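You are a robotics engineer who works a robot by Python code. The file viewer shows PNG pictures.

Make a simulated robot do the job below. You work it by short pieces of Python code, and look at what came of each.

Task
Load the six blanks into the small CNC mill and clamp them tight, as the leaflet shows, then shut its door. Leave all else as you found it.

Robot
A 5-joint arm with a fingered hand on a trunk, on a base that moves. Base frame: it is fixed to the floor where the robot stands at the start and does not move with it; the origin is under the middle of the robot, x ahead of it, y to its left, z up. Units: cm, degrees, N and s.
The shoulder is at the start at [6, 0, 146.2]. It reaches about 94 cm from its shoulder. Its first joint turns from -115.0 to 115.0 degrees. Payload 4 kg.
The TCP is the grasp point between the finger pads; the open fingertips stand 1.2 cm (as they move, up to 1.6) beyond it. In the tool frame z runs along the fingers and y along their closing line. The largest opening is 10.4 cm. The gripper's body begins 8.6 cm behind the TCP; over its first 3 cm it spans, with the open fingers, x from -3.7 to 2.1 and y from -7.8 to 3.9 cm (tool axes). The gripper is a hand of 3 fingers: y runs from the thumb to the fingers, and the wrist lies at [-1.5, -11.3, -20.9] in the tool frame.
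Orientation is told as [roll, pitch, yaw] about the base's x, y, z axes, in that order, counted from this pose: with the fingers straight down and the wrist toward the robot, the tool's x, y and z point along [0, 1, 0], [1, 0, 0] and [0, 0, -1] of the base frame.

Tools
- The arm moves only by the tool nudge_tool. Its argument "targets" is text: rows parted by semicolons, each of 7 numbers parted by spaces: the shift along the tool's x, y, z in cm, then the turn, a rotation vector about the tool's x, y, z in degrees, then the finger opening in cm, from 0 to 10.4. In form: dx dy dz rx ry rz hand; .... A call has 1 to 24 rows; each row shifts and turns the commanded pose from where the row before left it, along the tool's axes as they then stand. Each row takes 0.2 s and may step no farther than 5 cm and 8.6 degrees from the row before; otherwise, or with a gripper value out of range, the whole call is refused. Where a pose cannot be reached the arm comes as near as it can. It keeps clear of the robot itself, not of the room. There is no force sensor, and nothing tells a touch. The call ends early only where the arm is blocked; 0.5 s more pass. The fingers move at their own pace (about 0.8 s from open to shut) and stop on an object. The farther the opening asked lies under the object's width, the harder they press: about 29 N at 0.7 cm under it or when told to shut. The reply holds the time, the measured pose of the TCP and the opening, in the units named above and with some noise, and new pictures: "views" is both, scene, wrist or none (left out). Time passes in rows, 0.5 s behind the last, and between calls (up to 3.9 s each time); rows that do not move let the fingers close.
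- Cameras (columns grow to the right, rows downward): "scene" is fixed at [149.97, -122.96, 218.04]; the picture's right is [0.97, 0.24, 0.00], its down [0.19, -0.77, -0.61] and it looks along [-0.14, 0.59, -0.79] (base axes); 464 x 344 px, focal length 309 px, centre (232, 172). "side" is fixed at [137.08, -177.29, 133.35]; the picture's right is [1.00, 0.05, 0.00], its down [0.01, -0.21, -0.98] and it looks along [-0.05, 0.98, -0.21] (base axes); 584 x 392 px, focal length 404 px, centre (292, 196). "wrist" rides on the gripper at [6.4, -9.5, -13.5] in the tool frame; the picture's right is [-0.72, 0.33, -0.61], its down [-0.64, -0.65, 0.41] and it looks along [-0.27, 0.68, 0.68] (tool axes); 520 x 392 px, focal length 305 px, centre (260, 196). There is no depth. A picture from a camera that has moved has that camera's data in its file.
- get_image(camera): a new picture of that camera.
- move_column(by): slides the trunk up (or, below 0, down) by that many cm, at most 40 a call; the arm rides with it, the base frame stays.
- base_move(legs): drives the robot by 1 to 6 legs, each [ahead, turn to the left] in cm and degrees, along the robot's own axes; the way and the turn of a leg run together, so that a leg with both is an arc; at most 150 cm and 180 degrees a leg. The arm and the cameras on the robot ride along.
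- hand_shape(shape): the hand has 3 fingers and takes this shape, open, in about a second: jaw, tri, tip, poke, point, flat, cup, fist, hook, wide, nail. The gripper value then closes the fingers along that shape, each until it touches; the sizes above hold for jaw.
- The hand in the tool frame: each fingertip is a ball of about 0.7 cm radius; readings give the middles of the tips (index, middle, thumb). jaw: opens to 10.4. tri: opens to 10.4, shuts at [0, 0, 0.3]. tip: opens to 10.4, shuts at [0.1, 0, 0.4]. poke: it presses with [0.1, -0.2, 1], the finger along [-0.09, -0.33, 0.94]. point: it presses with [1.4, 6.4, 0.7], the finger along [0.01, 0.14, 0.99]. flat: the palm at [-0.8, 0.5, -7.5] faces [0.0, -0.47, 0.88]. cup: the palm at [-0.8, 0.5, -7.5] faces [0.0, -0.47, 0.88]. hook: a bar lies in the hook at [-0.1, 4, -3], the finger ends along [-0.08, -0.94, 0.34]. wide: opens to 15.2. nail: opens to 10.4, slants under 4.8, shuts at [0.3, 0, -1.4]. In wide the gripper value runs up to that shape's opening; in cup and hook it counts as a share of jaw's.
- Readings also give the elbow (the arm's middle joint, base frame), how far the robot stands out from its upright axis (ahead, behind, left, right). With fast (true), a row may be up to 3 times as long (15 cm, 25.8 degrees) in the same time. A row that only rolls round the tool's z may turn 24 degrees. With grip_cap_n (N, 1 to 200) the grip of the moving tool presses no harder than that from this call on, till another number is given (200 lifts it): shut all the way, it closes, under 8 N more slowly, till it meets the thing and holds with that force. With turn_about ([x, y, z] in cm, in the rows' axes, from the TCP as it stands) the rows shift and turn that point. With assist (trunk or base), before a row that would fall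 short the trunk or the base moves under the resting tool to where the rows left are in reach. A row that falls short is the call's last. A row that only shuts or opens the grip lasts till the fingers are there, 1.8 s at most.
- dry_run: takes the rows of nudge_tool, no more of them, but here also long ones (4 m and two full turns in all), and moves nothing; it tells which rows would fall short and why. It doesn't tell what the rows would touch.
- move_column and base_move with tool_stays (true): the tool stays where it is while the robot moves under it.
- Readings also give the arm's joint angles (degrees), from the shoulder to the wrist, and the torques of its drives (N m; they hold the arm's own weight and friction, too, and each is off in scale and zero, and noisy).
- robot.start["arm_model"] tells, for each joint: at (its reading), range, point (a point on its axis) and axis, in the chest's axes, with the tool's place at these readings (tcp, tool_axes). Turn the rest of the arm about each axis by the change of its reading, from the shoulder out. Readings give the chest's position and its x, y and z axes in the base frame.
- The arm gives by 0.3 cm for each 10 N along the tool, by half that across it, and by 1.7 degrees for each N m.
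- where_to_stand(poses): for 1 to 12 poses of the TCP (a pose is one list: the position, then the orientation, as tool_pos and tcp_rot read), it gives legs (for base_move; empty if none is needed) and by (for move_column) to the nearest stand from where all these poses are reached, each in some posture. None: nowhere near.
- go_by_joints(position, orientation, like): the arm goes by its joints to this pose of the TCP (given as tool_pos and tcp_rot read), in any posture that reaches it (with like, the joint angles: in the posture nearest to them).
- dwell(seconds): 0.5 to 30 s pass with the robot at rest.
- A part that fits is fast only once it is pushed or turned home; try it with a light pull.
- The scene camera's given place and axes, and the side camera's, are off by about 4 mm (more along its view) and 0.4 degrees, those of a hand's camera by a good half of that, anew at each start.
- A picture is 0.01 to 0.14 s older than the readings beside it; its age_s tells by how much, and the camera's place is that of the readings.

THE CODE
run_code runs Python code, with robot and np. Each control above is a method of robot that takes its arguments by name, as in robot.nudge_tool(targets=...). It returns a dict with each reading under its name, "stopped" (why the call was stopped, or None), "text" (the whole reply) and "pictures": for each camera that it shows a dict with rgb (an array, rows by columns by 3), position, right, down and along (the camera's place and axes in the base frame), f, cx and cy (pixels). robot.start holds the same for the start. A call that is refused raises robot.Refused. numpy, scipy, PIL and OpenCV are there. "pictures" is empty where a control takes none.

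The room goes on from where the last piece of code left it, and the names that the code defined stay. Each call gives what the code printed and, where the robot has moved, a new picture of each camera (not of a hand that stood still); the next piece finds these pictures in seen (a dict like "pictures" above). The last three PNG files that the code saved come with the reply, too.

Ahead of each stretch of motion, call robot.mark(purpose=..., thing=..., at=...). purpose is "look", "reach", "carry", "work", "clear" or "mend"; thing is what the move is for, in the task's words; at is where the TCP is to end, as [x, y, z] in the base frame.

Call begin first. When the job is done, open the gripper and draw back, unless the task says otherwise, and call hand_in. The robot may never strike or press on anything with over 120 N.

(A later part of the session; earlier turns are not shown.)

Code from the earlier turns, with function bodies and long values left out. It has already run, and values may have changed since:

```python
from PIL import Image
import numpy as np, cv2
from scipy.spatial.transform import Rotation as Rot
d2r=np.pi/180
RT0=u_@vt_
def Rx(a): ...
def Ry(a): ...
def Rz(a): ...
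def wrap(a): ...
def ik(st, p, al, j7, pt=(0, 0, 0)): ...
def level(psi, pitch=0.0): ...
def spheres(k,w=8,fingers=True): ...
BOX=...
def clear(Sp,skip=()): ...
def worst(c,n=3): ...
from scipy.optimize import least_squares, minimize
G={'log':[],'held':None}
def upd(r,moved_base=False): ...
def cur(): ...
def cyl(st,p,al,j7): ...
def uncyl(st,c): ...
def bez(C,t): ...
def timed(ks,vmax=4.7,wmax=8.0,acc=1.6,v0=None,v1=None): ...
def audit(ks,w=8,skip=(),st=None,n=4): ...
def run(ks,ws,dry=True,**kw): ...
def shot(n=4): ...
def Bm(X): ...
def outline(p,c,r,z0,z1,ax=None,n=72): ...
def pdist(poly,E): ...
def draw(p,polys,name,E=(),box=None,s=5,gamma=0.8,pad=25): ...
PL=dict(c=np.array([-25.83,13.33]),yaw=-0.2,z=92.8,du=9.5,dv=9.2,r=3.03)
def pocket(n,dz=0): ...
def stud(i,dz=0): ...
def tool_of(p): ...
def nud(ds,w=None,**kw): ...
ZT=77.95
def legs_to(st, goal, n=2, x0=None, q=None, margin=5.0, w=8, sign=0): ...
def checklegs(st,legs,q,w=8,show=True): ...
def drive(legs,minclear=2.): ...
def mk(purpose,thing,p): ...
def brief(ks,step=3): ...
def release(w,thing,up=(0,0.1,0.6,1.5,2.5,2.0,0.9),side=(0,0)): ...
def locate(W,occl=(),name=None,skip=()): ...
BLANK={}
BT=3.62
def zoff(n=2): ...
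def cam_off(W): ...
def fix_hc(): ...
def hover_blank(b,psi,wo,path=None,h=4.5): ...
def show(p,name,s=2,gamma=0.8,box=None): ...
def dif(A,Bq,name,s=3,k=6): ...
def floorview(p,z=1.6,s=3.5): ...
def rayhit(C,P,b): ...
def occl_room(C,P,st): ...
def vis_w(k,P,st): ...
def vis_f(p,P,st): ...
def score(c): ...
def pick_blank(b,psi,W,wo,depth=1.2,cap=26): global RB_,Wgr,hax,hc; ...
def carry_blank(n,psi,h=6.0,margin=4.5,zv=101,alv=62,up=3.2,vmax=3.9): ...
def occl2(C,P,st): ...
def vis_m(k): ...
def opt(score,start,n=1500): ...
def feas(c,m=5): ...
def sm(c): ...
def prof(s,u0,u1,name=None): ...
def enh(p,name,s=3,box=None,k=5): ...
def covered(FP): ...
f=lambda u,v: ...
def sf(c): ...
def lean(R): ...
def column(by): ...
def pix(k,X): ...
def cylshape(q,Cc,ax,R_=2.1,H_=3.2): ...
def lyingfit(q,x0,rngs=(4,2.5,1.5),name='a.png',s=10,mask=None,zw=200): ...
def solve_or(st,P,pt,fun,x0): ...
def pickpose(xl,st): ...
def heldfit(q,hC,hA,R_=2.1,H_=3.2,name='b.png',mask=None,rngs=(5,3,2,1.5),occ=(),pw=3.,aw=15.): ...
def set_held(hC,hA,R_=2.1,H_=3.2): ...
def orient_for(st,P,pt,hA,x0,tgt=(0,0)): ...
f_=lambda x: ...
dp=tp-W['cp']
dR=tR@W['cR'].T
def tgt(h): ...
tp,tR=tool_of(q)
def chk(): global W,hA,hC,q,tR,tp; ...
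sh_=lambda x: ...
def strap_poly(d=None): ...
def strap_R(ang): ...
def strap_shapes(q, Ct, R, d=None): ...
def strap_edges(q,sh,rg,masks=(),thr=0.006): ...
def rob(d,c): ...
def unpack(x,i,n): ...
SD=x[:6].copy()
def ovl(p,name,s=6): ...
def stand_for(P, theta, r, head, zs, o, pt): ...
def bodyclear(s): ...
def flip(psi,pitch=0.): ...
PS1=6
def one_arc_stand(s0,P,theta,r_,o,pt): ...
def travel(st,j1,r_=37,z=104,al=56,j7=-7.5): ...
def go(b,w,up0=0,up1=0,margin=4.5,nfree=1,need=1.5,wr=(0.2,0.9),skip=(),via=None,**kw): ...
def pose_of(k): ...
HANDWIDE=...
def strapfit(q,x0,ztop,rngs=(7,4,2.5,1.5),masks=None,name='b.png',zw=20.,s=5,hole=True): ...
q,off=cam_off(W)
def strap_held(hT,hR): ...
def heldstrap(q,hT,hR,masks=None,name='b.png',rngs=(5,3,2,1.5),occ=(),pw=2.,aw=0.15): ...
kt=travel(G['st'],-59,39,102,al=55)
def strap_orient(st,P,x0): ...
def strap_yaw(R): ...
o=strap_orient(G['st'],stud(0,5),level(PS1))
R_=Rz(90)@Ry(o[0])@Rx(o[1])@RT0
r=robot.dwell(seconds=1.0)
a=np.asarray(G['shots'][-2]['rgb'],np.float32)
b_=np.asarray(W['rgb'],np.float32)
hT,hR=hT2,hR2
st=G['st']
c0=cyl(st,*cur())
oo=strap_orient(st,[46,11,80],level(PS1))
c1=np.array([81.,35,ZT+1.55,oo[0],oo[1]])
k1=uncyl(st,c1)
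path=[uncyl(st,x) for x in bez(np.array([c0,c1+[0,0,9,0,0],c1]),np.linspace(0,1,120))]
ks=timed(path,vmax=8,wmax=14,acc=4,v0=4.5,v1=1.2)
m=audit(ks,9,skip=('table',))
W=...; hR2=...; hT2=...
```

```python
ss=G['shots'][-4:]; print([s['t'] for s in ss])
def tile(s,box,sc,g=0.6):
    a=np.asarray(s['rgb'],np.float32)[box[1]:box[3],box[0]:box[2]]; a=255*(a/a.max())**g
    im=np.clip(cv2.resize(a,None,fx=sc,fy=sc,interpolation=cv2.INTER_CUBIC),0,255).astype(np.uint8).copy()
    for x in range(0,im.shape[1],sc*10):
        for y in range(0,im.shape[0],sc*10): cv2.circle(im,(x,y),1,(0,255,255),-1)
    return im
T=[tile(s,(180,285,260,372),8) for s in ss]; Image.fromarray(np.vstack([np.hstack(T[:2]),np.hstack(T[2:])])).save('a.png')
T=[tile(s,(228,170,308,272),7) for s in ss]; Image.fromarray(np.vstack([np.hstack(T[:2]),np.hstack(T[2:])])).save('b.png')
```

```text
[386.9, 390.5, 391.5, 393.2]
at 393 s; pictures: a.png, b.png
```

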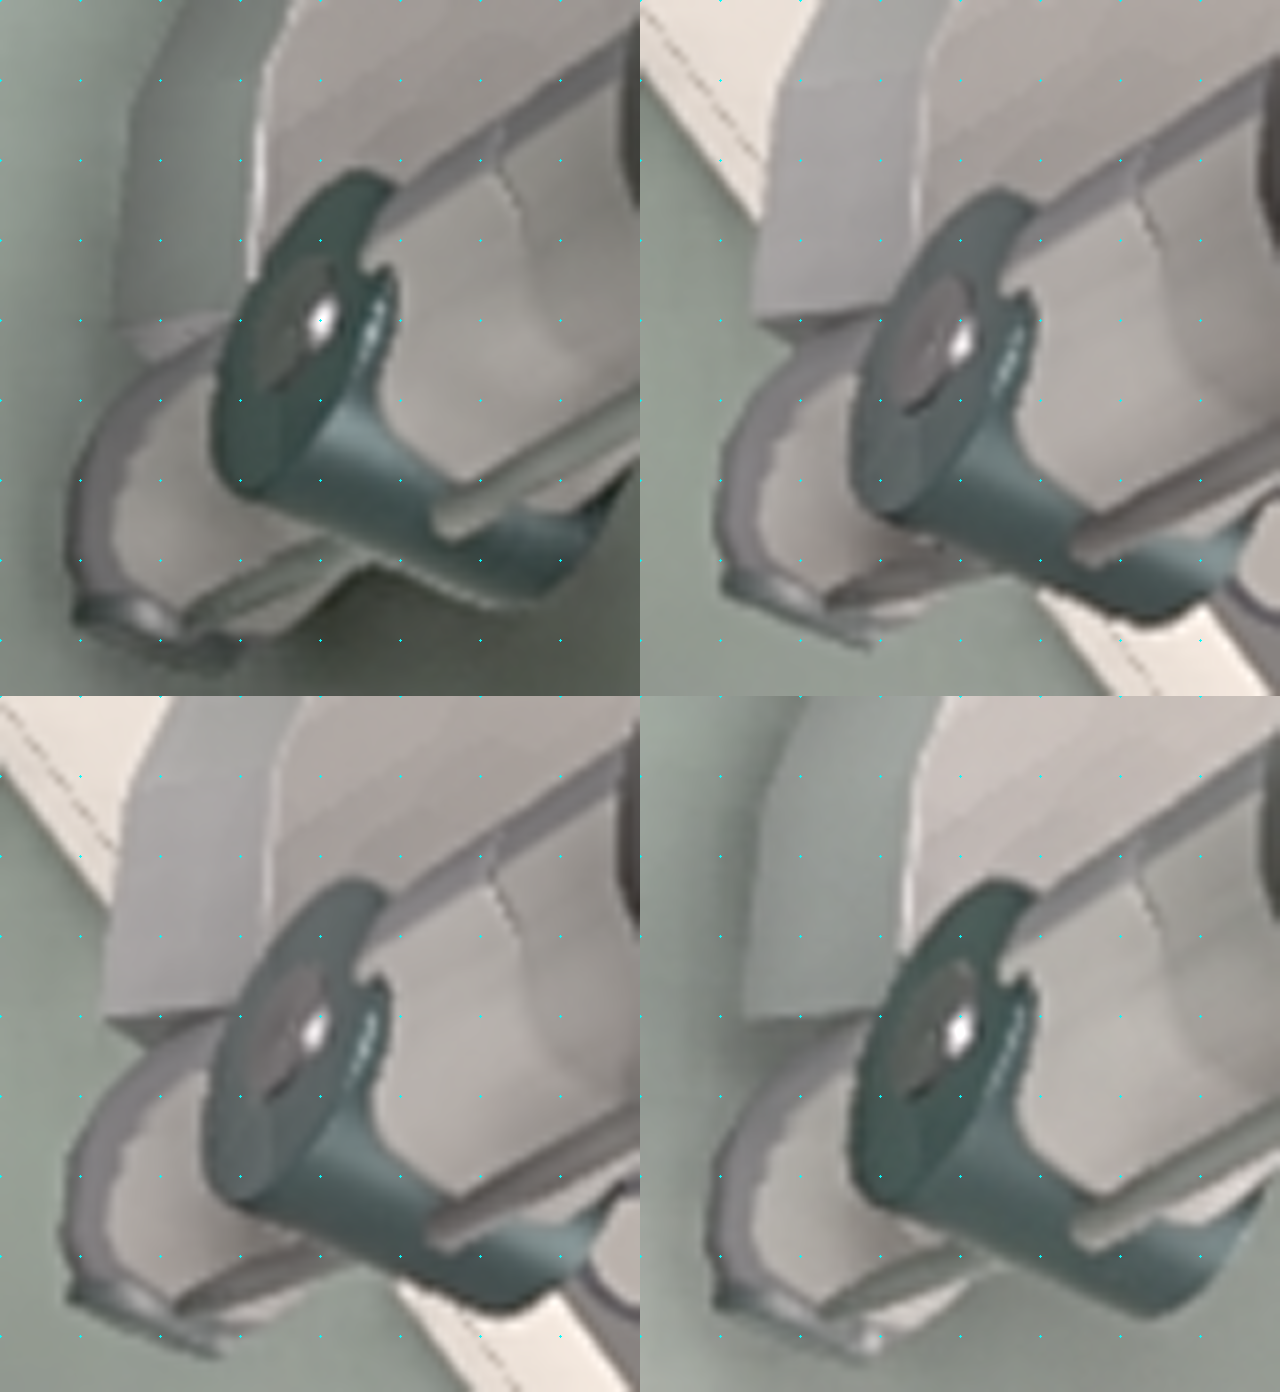

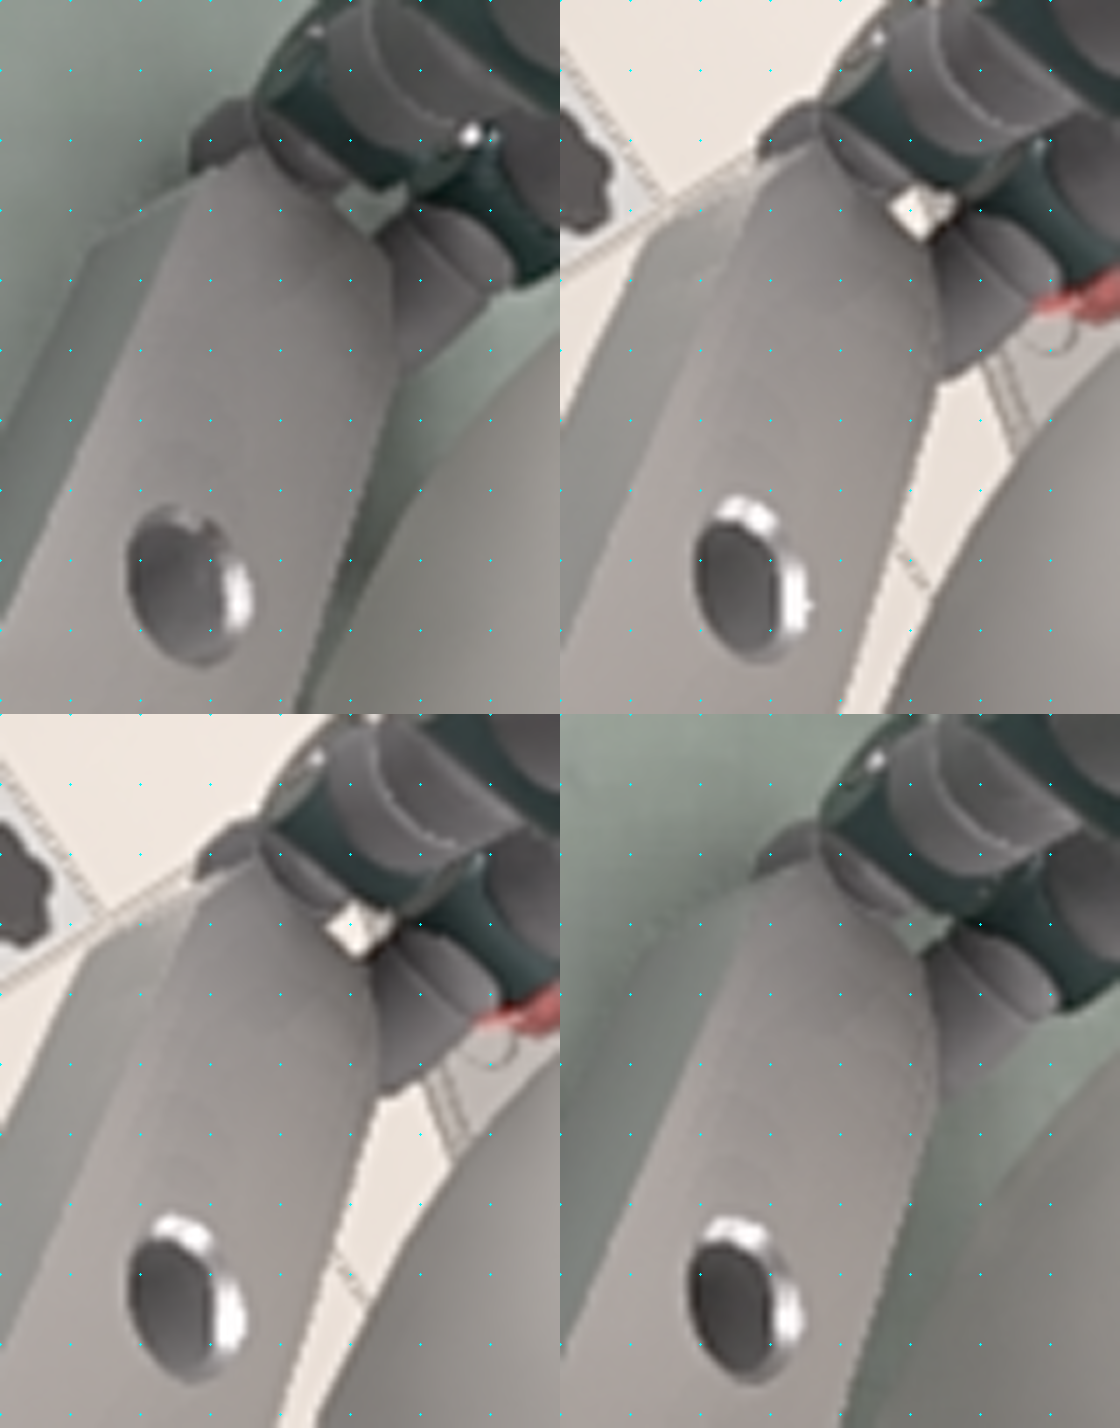

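```python
def heldstrap(q,hT,hR,masks=None,name='b.png',rngs=(4,2.5,1.5),occ=(),pw=(3,8,25),aw=(0.15,2.5,0.3)):
    tp,tR=tool_of(q); masks=([HANDWIDE] if masks is None else list(masks))+list(occ); x=np.zeros(6)
    par=lambda x:(hT+x[:3],hR@Rot.from_rotvec(x[3:]*d2r).as_matrix())
    sh=lambda x:strap_shapes(q,tp+tR@par(x)[0],tR@par(x)[1])
    for rg in rngs:
        Es=strap_edges(q,sh(x),rg,masks)
        if rg>3: Es[2]=Es[2][:0]
        dd=lambda x:np.concatenate([pdist(a,e) for a,e in zip(sh(x),Es) if len(e)])
        x=least_squares(lambda x:np.r_[rob(dd(x),max(.4,rg/5)),x[:3]*np.array(pw),x[3:]*np.array(aw)],x,x_scale=[1,1,1,10,10,10]).x
    d=dd(x); T,R=par(x); Rw=tR@R
    print('held strap',T,'change',x.round(2),'yaw %.1f'%(wrap(2*(np.degrees(np.arctan2(Rw[1,0],Rw[0,0]))-90))/2),'up',Rw[:,2],[len(e) for e in Es],int((abs(d)<.8).sum()),'rms %.2f'%np.sqrt((d[abs(d)<.8]**2).mean()))
    if name: draw(q,sh(x),name,np.vstack(Es),s=5,pad=25)
    return T,R
hT0=np.array([-0.18,0.1,-0.2]); hR0=ss[0]['cR'].T@strap_R(34.6)@Rx(5)
for s in ss[1:]: hT,hR=heldstrap(s,hT0,hR0,name=None)
strap_held(hT,hR); oo=strap_orient(G['st'],stud(0,5),level(12)); y0=strap_yaw(Rz(90)@Ry(oo[0])@Rx(oo[1])@RT0); print(oo,y0)
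goal=stand_for(stud(0,BT+1.42),-y0+1.5,47,-4,G['st'][3],oo,hT); k=ik(goal,stud(0,BT+1.42),*oo,hT); print(goal,k['q'],worst(clear(spheres(k,10.4),('stud1',)),5))
kt=travel(G['st'],-50,38,101,al=55,j7=oo[1])
legs=legs_to(G['st'],goal[:3],2,x0=[[-40,-30],[-55,-15]],q=kt['q'],margin=9); checklegs(G['st'],legs,kt['q'],9)
```

```text
held strap [-0.18  0.13 -0.18] change [-0.    0.03  0.02  0.74  0.26  0.49] yaw 17.9 up [0.08 0.08 0.99] [92, 115, 21] 222 rms 0.20
held strap [-0.16  0.07 -0.17] change [ 0.02 -0.03  0.03  0.84  0.34  0.05] yaw 17.5 up [0.08 0.09 0.99] [100, 118, 21] 232 rms 0.22
held strap [-0.16  0.06 -0.19] change [ 0.02 -0.04  0.01  1.15  0.21  0.46] yaw 8.0 up [-0.02  0.06  1.  ] [96, 118, 22] 224 rms 0.20
[ 50.28 -17.02] 16.00884509023274
[-55.83 -43.48  -4.   131.66] [-79.49  53.48 103.11 -16.31 -17.02] [('bBL', -0.2, 35), ('bFL', 0.0, 55), ('lbody', 1.2, 34), ('plate', 3.7, 55), ('handle', 4.8, 34)]
legs [[-42.3, -38.1], [-54.8, -7.6]] end [-55.83 -43.48  -4.01 131.66] shoulder [-49.85 -43.9  131.66] body (12.5, 'floor', [37.0, -28.0, 42.0, 132.0]) arm (8.5, 'rwall', 40, [-31.0, -44.0, -1.0, 132.0])
at 393 s; pictures: none, as the robot has not moved
```

```python
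goal=stand_for(stud(1,BT+1.42),-y0+1.5,48,-2,G['st'][3],oo,hT); k=ik(goal,stud(1,BT+1.42),*oo,hT); print(goal,k['q'],worst(clear(spheres(k,10.4),('stud2',)),5))
kt=travel(G['st'],-46,38,101,al=54,j7=oo[1])
legs=legs_to(G['st'],goal[:3],2,x0=[[-40,-30],[-50,-15]],q=kt['q'],margin=10); c=checklegs(G['st'],legs,kt['q'],9)
mk('carry','strap',stud(1,BT+1))
go(pose_of(kt),G['w'],up0=8,margin=4,need=-0.3,nfree=0,vmax=4.2,wmax=6,v0=0.8,acc=1.1)
W=shot(4); hT1,hR1=heldstrap(W,hT,hR)
if np.linalg.norm(hT1-hT)<0.15 and c>8:
    drive(legs,minclear=7); W=shot(4); hT1,hR1=heldstrap(W,hT,hR)
```

```text
[-46.45 -44.73  -2.   131.66] [-77.49  54.32 100.88 -14.91 -17.02] [('bFM', 0.0, 55), ('bBM', 0.1, 35), ('plate', 3.7, 55), ('bBR', 6.1, 45), ('bFL', 6.5, 56)]
legs [[-36.6, -34.7], [-51.0, -8.9]] end [-46.45 -44.73  -2.   131.66] shoulder [-40.45 -44.94 131.66] body (12.2, 'leg1', [-4.0, -43.0, 5.0, 132.0]) arm (10.3, 'rwall', 40, [-32.0, -45.0, 1.0, 132.0])
rows 10 ok True lim 3.4 Dmax 38.7 self 3.1 [('table', (0.7, 0, 78)), ('leaf', (4.3, 0, 45)), ('foot', (5.0, 0, 45)), ('fin1', (10.6, 1, 50))]
t 395.6 stopped None tcp [ 43.3   14.27 101.08] meas-cmd [-0.02  0.02  0.08] rot err [-0.   -0.09  0.11] w 9.04 q [-45.4  34.2 143.7 -34.1 -17.2] al 53.8 th -2.9 tq [ -0.13 -14.85  -2.46  -1.07   0.02] st [ 37.3  -27.7   41.69 131.66]
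held strap [-0.15  0.06 -0.17] change [0.01 0.   0.02 0.29 0.09 0.04] yaw 13.2 up [0.01 0.07 1.  ] [104, 109, 20] 222 rms 0.22
legs [[-36.6, -34.7], [-51.0, -8.9]] end [-46.44 -44.73  -2.   131.66] shoulder [-40.45 -44.94 131.66] body (12.2, 'leg1', [-4.0, -43.0, 5.0, 132.0]) arm (10.6, 'rwall', 40, [-32.0, -45.0, 1.0, 132.0])
t 400.3 stopped None tcp [-13.44 -18.37 101.04] meas-cmd [0. 0. 0.] rot err [0. 0. 0.] w 9.11 q [-45.3  34.3 143.7 -34.2 -17.2] al 53.8 th -46.5 tq [  1.04 -14.73  -3.2   -1.05   0.  ] st [-46.58 -44.57  -1.8  131.68]
held strap [-0.17  0.03 -0.18] change [-0.01 -0.02  0.    0.06  0.05  0.37] yaw -30.0 up [0.04 0.05 1.  ] [106, 121, 18] 242 rms 0.21
at 400 s; pictures: scene, wrist, side, b.png
```

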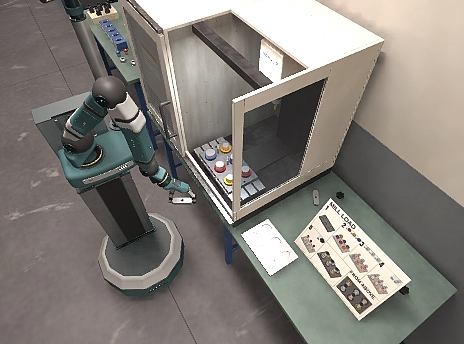

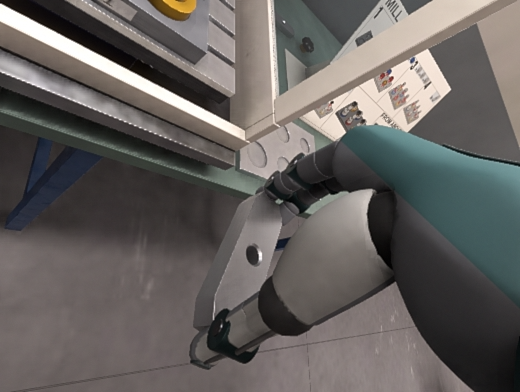

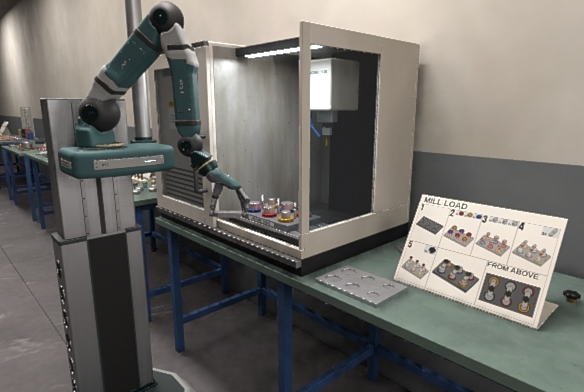

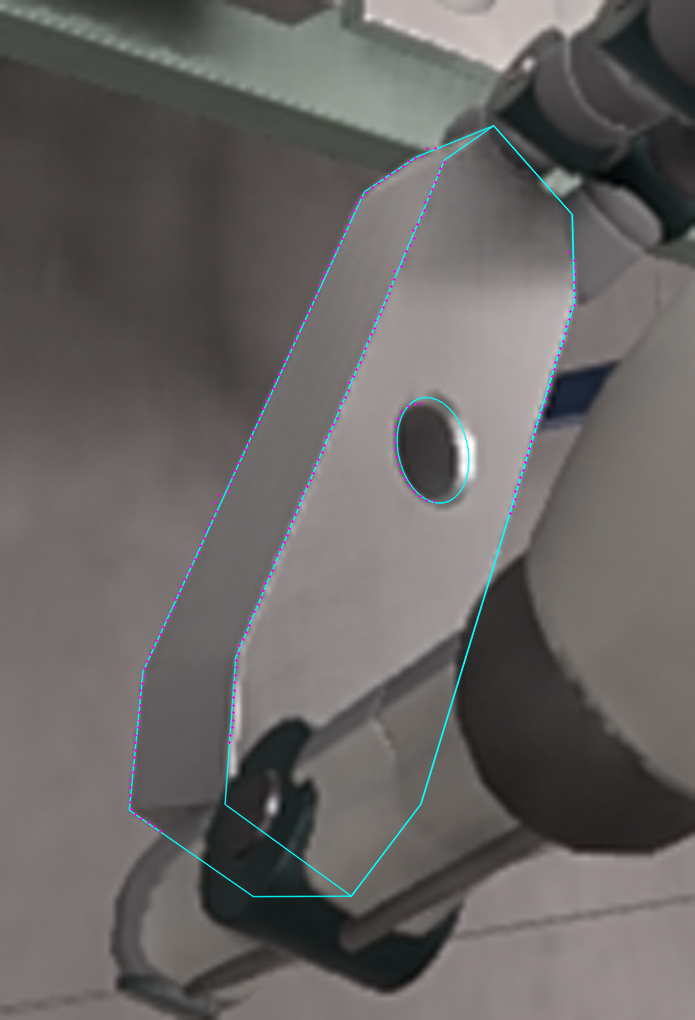

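```python
hT,hR=hT1,hR1; strap_held(hT,hR); ST=6.3
def blankocc(W): return [outline(W,pocket(m),rr+0.1,PL['z']+1,PL['z']+3.7) for m,rr in BLANK.items() if (Bm(pocket(m,4))-W['position'])@W['along']>4]
STRAPS={}
def strapocc(W): return [strap_shapes(W,stud(i,BT+SD[4]),strap_R(a),SD*[1.03,1.08,1.1,1,1,1])[0] for i,a in STRAPS.items() if (Bm(stud(i,5))-W['position'])@W['along']>7]
def strap_measure(i,masks=None,**kw):
    global hT,hR,q,tp,tR,W,dp,dR
    W=shot(6); tp,tR=tool_of(W); masks=[HANDWIDE] if masks is None else masks
    occ=blankocc(W)+strapocc(W)+masks+[strap_shapes(W,tp+tR@hT,tR@hR,SD*[1.03,1.08,1.1,1,1.05,1])[0]]
    q=locate(W,occ,'a.png'); hT,hR=heldstrap(q,hT,hR,masks=masks,**kw); tp,tR=tool_of(q); dp=tp-W['cp']; dR=tR@W['cR'].T
    e=tp+tR@(hT-hR[:,2]*SD[4])-stud(i); print('hole bottom - stud foot',e,'tool-cmd',dp)
    draw(q,[outline(q,stud(j),0.42,PL['z'],PL['z']+ST,n=24) for j in range(3) if (Bm(stud(j,ST))-q['position'])@q['along']>5]+strap_shapes(q,tp+tR@hT,tR@hR)[:1],'c.png',s=3,box=(60,60,400,392))
    return e
oo=strap_orient(G['st'],stud(1,8),oo); pb=hT-hR[:,2]*SD[4]
k=ik(G['st'],stud(1,ST+0.9),*oo,pb); print(oo,strap_yaw(k['R']))
go(pose_of(k),G['w'],up1=5,margin=3.5,need=0.5,vmax=4.2,wmax=7,v0=0.9,acc=1.2,v1=0.6)
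e=strap_measure(1)
```

```text
[ 50.22 -17.09] 1.7846508998009227
rows 13 ok True lim 4.2 Dmax 49.0 self 3.5 [('stud2', (0.9, 12, 72)), ('bBM', (3.5, 12, 75)), ('bFM', (3.5, 12, 66)), ('stud3', (4.6, 7, 45))]
t 403.4 stopped None tcp [-25.54  13.35 100.8 ] meas-cmd [ 0.26 -0.03 -0.02] rot err [-0.29 -0.05 -0.13] w 8.97 q [-77.1  49.3 102.9 -11.8 -17.2] al 50.4 th -14.7 tq [  0.27 -21.08  -6.25  -1.16   0.09] st [-46.54 -44.57  -1.8  131.67]
platefit [-0.11  0.11 -0.07  0.02 -0.02 -0.16] n 197 230 rms 0.38
held strap [-0.15 -0.03 -0.17] change [ 0.02 -0.06  0.02  0.85  0.08 -0.38] yaw 1.1 up [0.01 0.01 1.  ] [102, 123, 24] 239 rms 0.23
hole bottom - stud foot [ 0.1  -0.01  7.12] tool-cmd [ 0.13  0.06 -0.06]
at 403 s; pictures: scene, wrist, side, a.png, b.png, c.png
```

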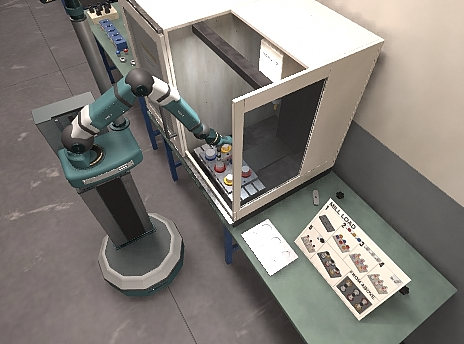

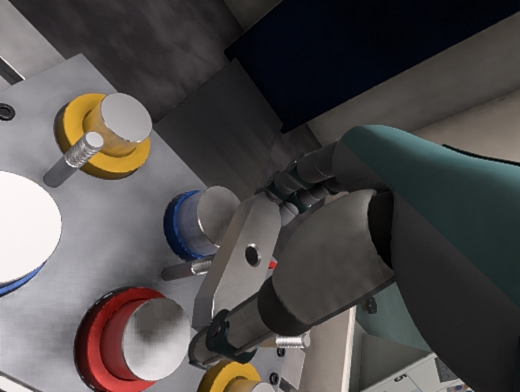

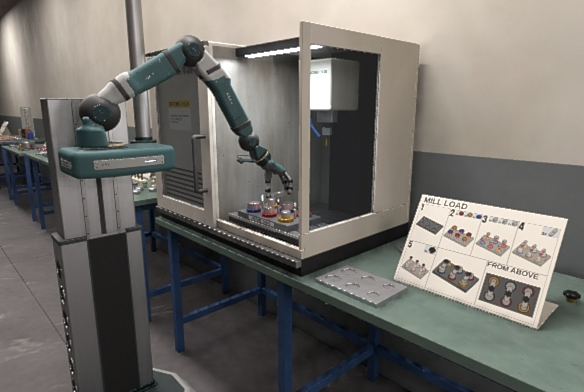

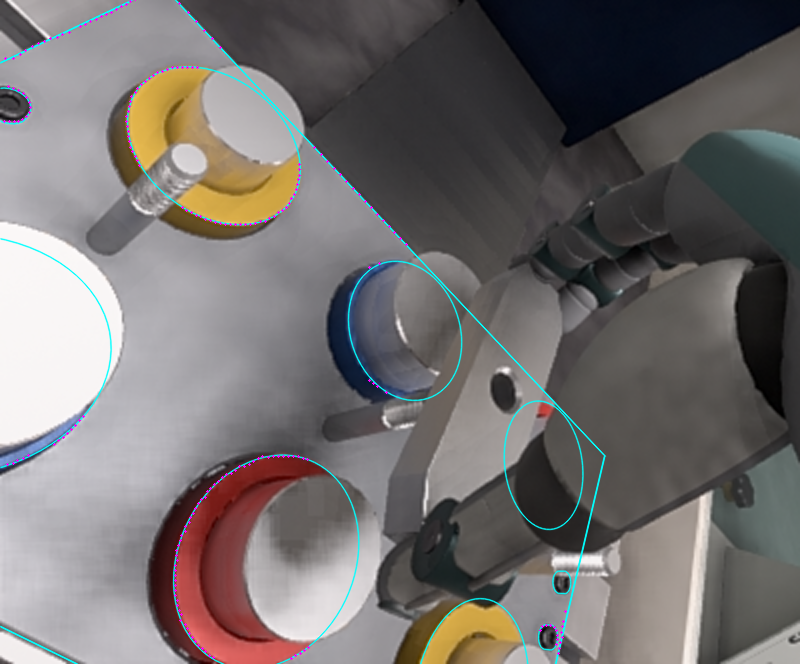

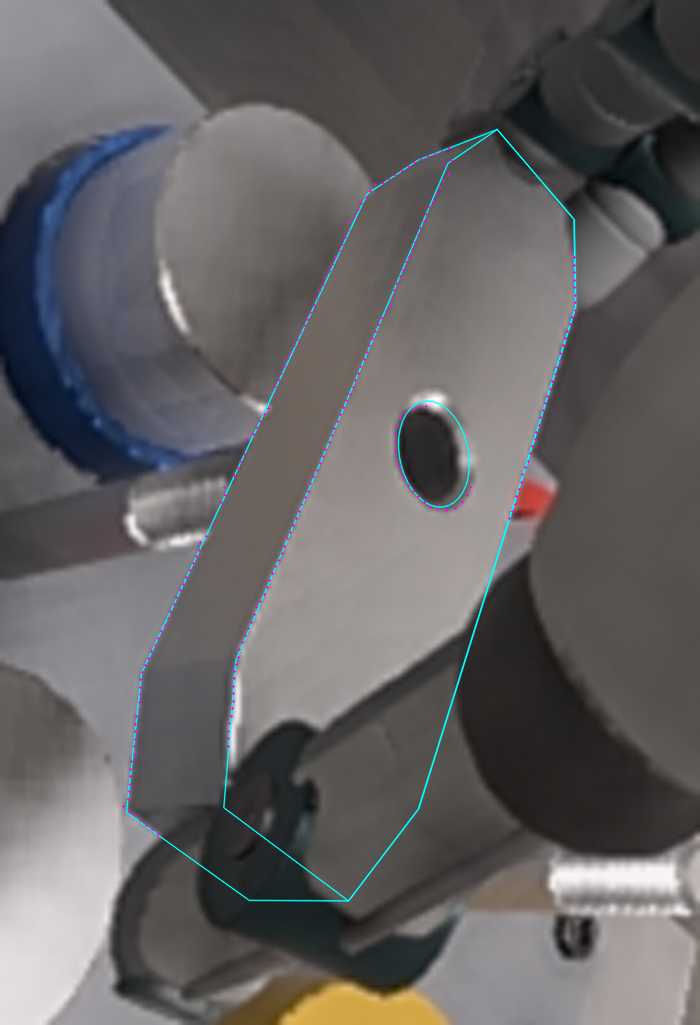

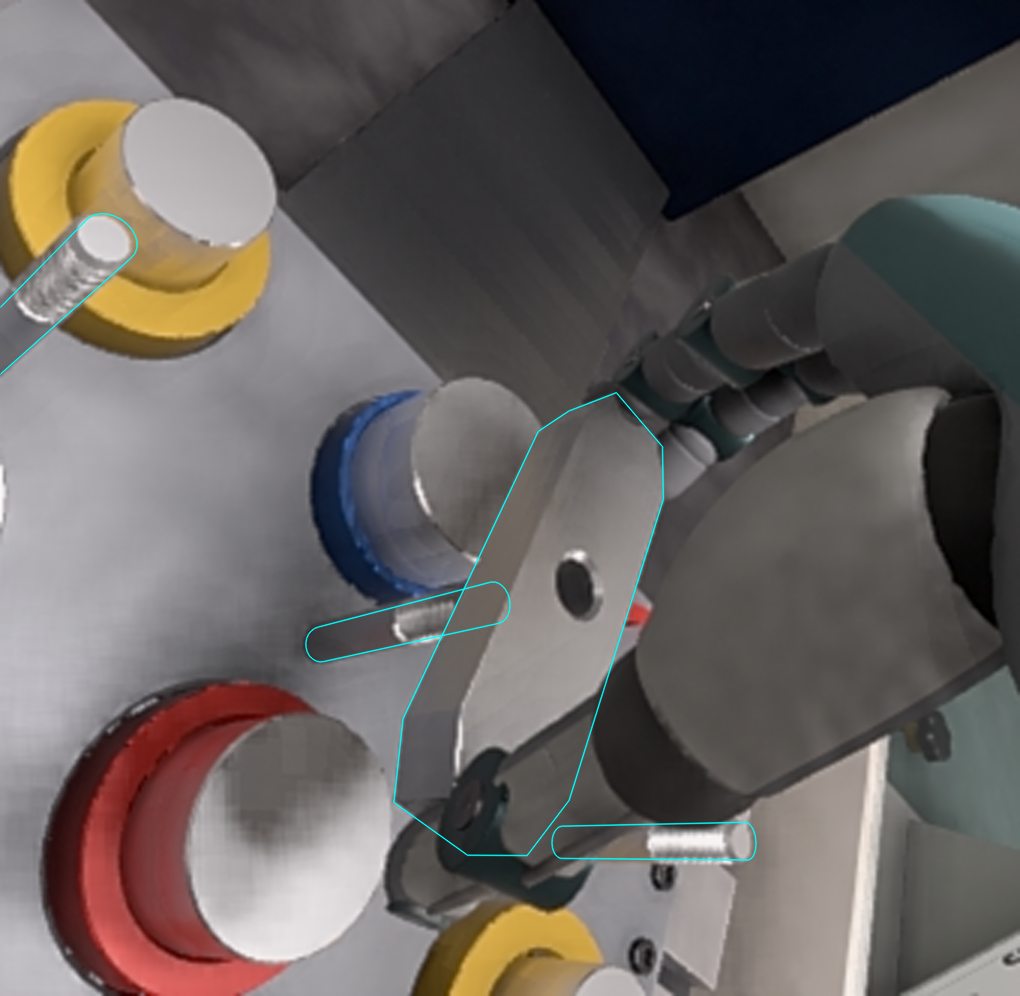

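```python
def down(e,h,first=0.45,v=0.5):
    p0=G['cp'].copy(); R=G['cR'].copy(); dz=e[2]-h; al,j7=cur()[1:]
    P=[np.array([-e[0],-e[1],-min(first,dz)])]; n=max(int(np.ceil((dz-first)/v)),0); P+=[np.array([0,0,-(dz-first)/n])]*n if n else []
    return nud(P)
down(e,5.75); e=strap_measure(1); print(G['r']['fingertips'])
```

```text
t 404.4 stopped None tcp [-25.72  13.31  99.35] meas-cmd [ 0.19 -0.08 -0.09] rot err [-0.19  0.05 -0.12] w 8.97 q [-77.2  51.3 102.3 -13.1 -17.1] al 50.5 th -14.6 tq [  0.6  -21.62  -6.11  -1.23   0.04] st [-46.52 -44.57  -1.8  131.67]
platefit [-0.08  0.01  0.07  0.03 -0.08 -0.19] n 213 264 rms 0.39
held strap [-0.15 -0.03 -0.16] change [-0.   -0.    0.01  0.12  0.05 -0.11] yaw 1.1 up [0.01 0.01 1.  ] [109, 120, 23] 240 rms 0.26
hole bottom - stud foot [-0.05 -0.    5.67] tool-cmd [ 0.08  0.06 -0.13]
[[0.57, 5.06, 0.48], [-1.17, 4.58, 0.48], [-0.03, -5.13, 0.36]]
at 404 s; pictures: scene, wrist, side, a.png, b.png, c.png
```

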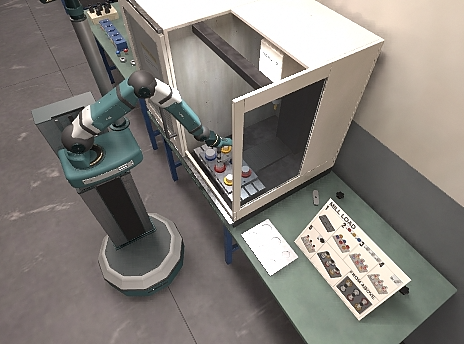

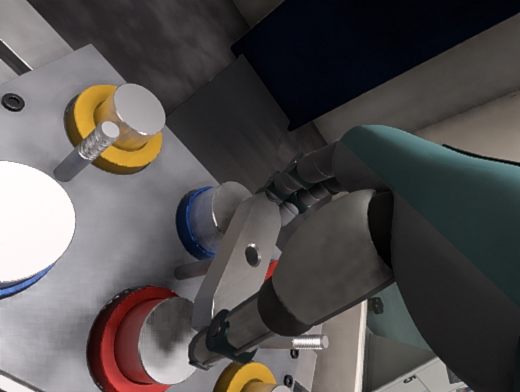

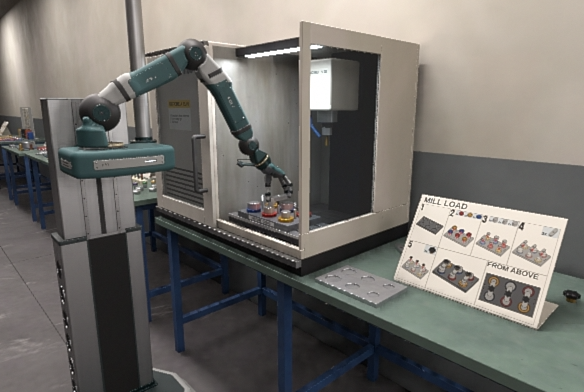

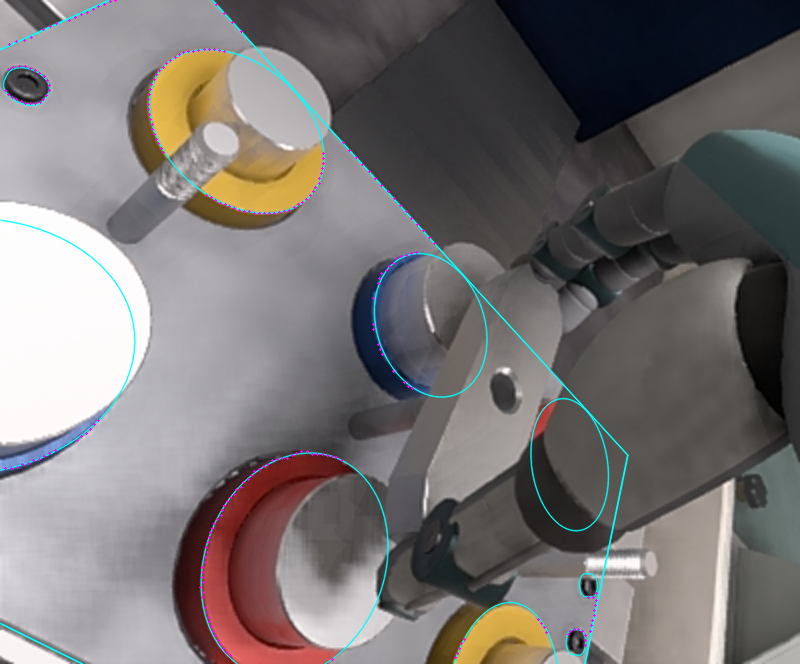

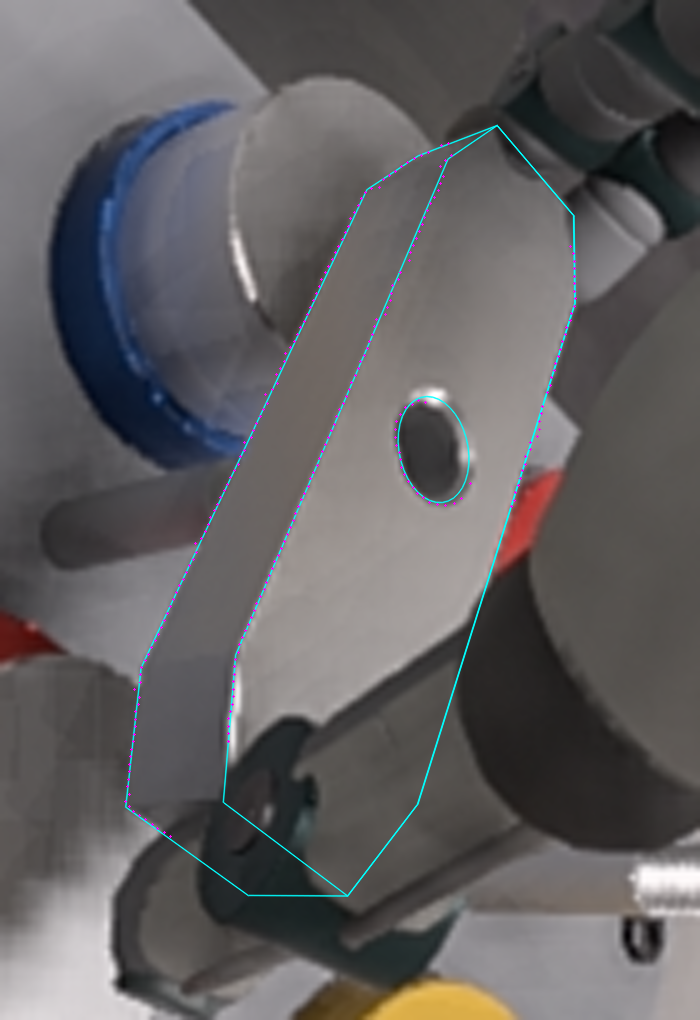

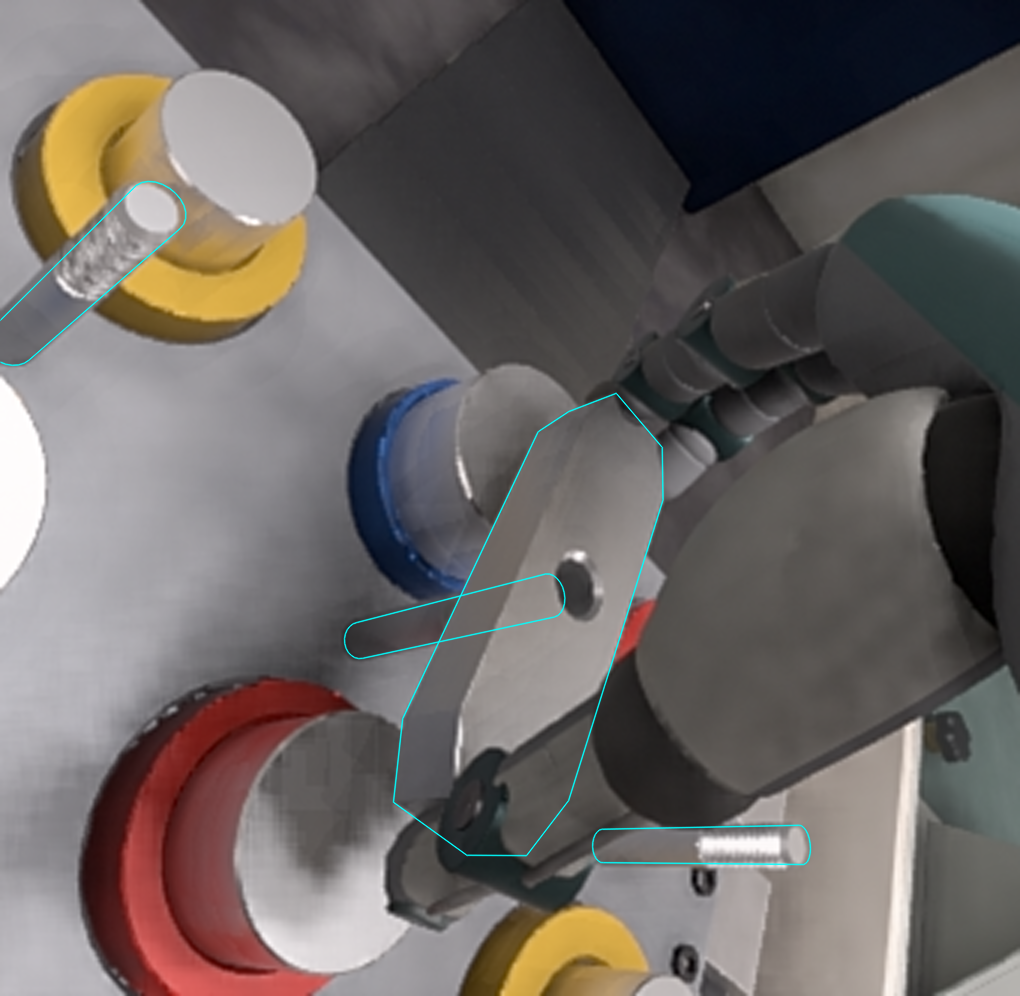

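```python
down(e*[0.7,0.7,1],3.78,first=0.6,v=0.5)
if abs(G['p'][2]-G['cp'][2])<0.35:
    release(10.4,'strap',up=(0,0,0.1,0.5,1.2,1.8,1.8,1.2,0.5))
    def strapcheck(i,a0=0,masks=None):
        W=shot(6); STRAPS[i]=a0; masks=[HANDWIDE] if masks is None else masks; q=locate(W,blankocc(W)+strapocc(W)+masks)
        x=strapfit(q,[*stud(i)[:2],a0],PL['z']+BT+SD[4],masks=masks+[outline(q,stud(i),0.6,PL['z']+5,PL['z']+6.4)],hole=False,zw=2,rngs=(9,5,3,2,1.5)); STRAPS[i]=x[2]
        print('offset',x[:2]-stud(i)[:2],'top over plate',x[3]-PL['z'],'yaw vs plate',x[2]-PL['yaw'] if 'yaw' in PL else x[2]); return q
    q=strapcheck(1,1); show(G['shots'][-1],'a.png',2.5,0.7)
```

```text
t 405.5 stopped None tcp [-25.77  13.41  97.46] meas-cmd [ 0.1   0.02 -0.1 ] rot err [-0.19  0.05 -0.09] w 8.96 q [-77.2  54.  101.1 -14.8 -17.1] al 50.3 th -14.6 tq [  0.59 -20.82  -5.83  -1.09   0.04] st [-46.51 -44.57  -1.8  131.66]
t 408.5 stopped None tcp [-25.71  13.29 104.68] meas-cmd [ 0.16 -0.11  0.02] rot err [-0.19  0.05 -0.09] w 10.18 q [-77.2  44.2 104.5  -8.2 -17.1] al 50.5 th -14.6 tq [  0.58 -19.25  -5.94  -0.6   -0.05] st [-46.51 -44.57  -1.8  131.66]
platefit [-0.18  0.17 -0.15  0.1  -0.04 -0.27] n 213 227 rms 0.32
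strap [-25.68  13.46   0.77  97.44] [100, 195, 0] 293 rms 0.22
offset [-0.    0.05] top over plate 5.03023443831529 yaw vs plate 1.205602235304668
at 408 s; pictures: scene, wrist, side, b.png, a.png
```

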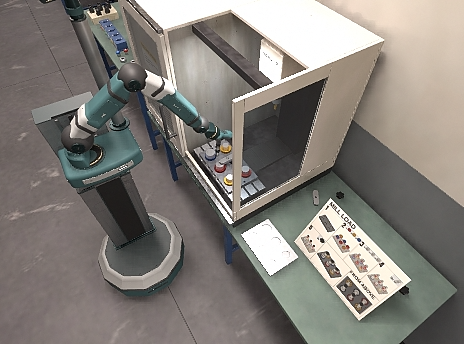

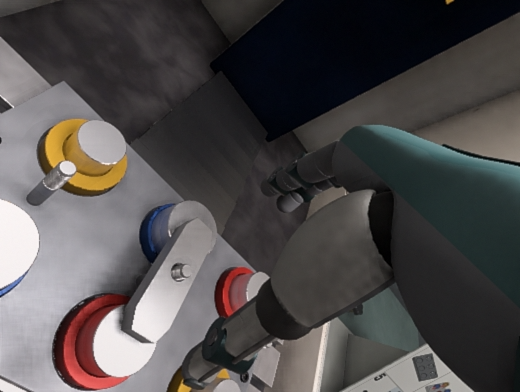

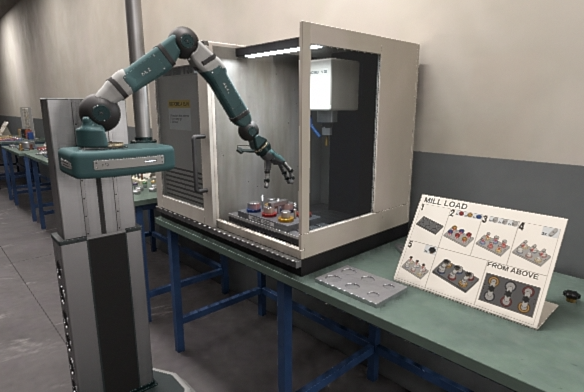

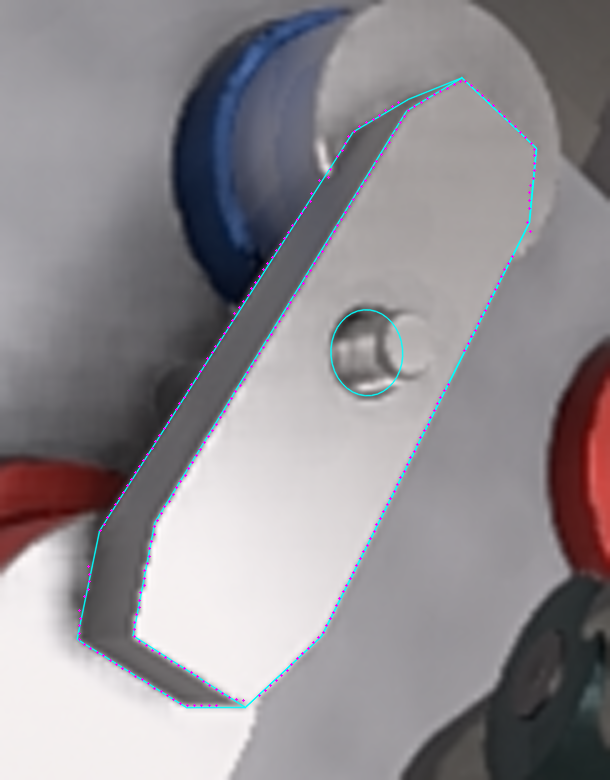

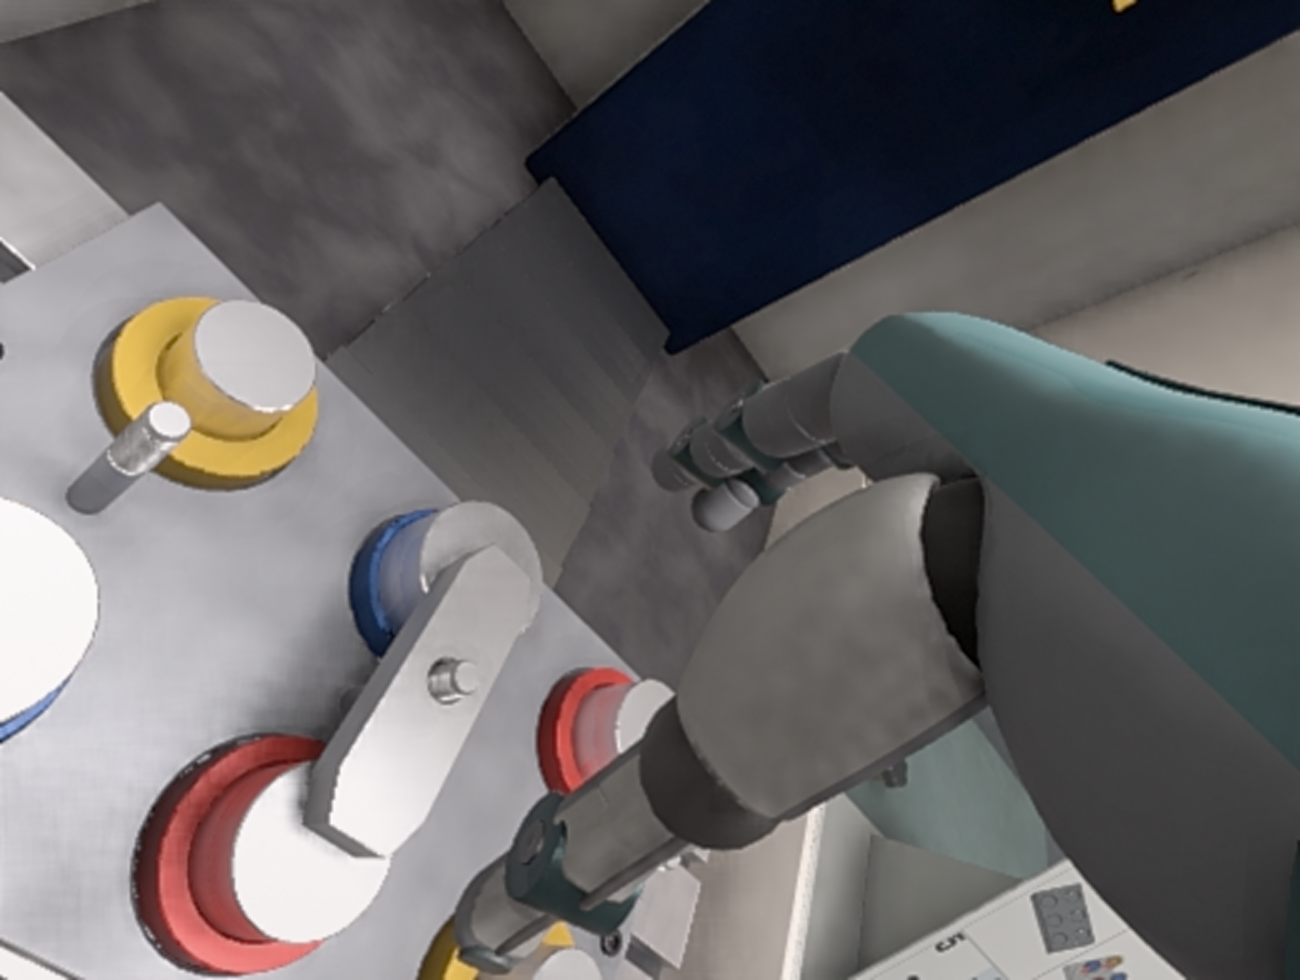

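```python
BOX['s2']=(stud(1)[0]-1.45,stud(1)[0]+1.45,stud(1)[1]-4.65,stud(1)[1]+4.65,96,97.5)
SS=G['shots']; print([(i,s['t']) for i,s in enumerate(SS)][-16:])
def star(R1,R0,ph,n=96,ex=1.):
    a=np.linspace(0,2*np.pi,n,endpoint=False); f=((1+np.cos(6*(a-ph*d2r)))/2)**ex; r_=R0+(R1-R0)*f; return np.c_[r_*np.cos(a),r_*np.sin(a),0*a]
show(SS[34],'a.png',12,0.55,box=(125,0,195,55)); show(SS[18],'b.png',9,0.55,box=(0,0,100,100)); 
T=[tile(SS[17],(0,125,60,185),10,0.6),tile(SS[17],(0,280,60,340),10,0.6),tile(SS[26],(128,266,188,326),10,0.6),tile(SS[33],(137,141,197,201),10,0.6)]
Image.fromarray(np.vstack([np.hstack(T[:2]),np.hstack(T[2:])])).save('c.png')
```

```text
[(92, 357.2), (93, 367.0), (94, 371.4), (95, 372.7), (96, 373.3), (97, 375.4), (98, 384.6), (99, 386.9), (100, 390.5), (101, 391.5), (102, 393.2), (103, 395.6), (104, 400.3), (105, 403.4), (106, 404.4), (107, 408.5)]
at 408 s; pictures: a.png, b.png, c.png
```

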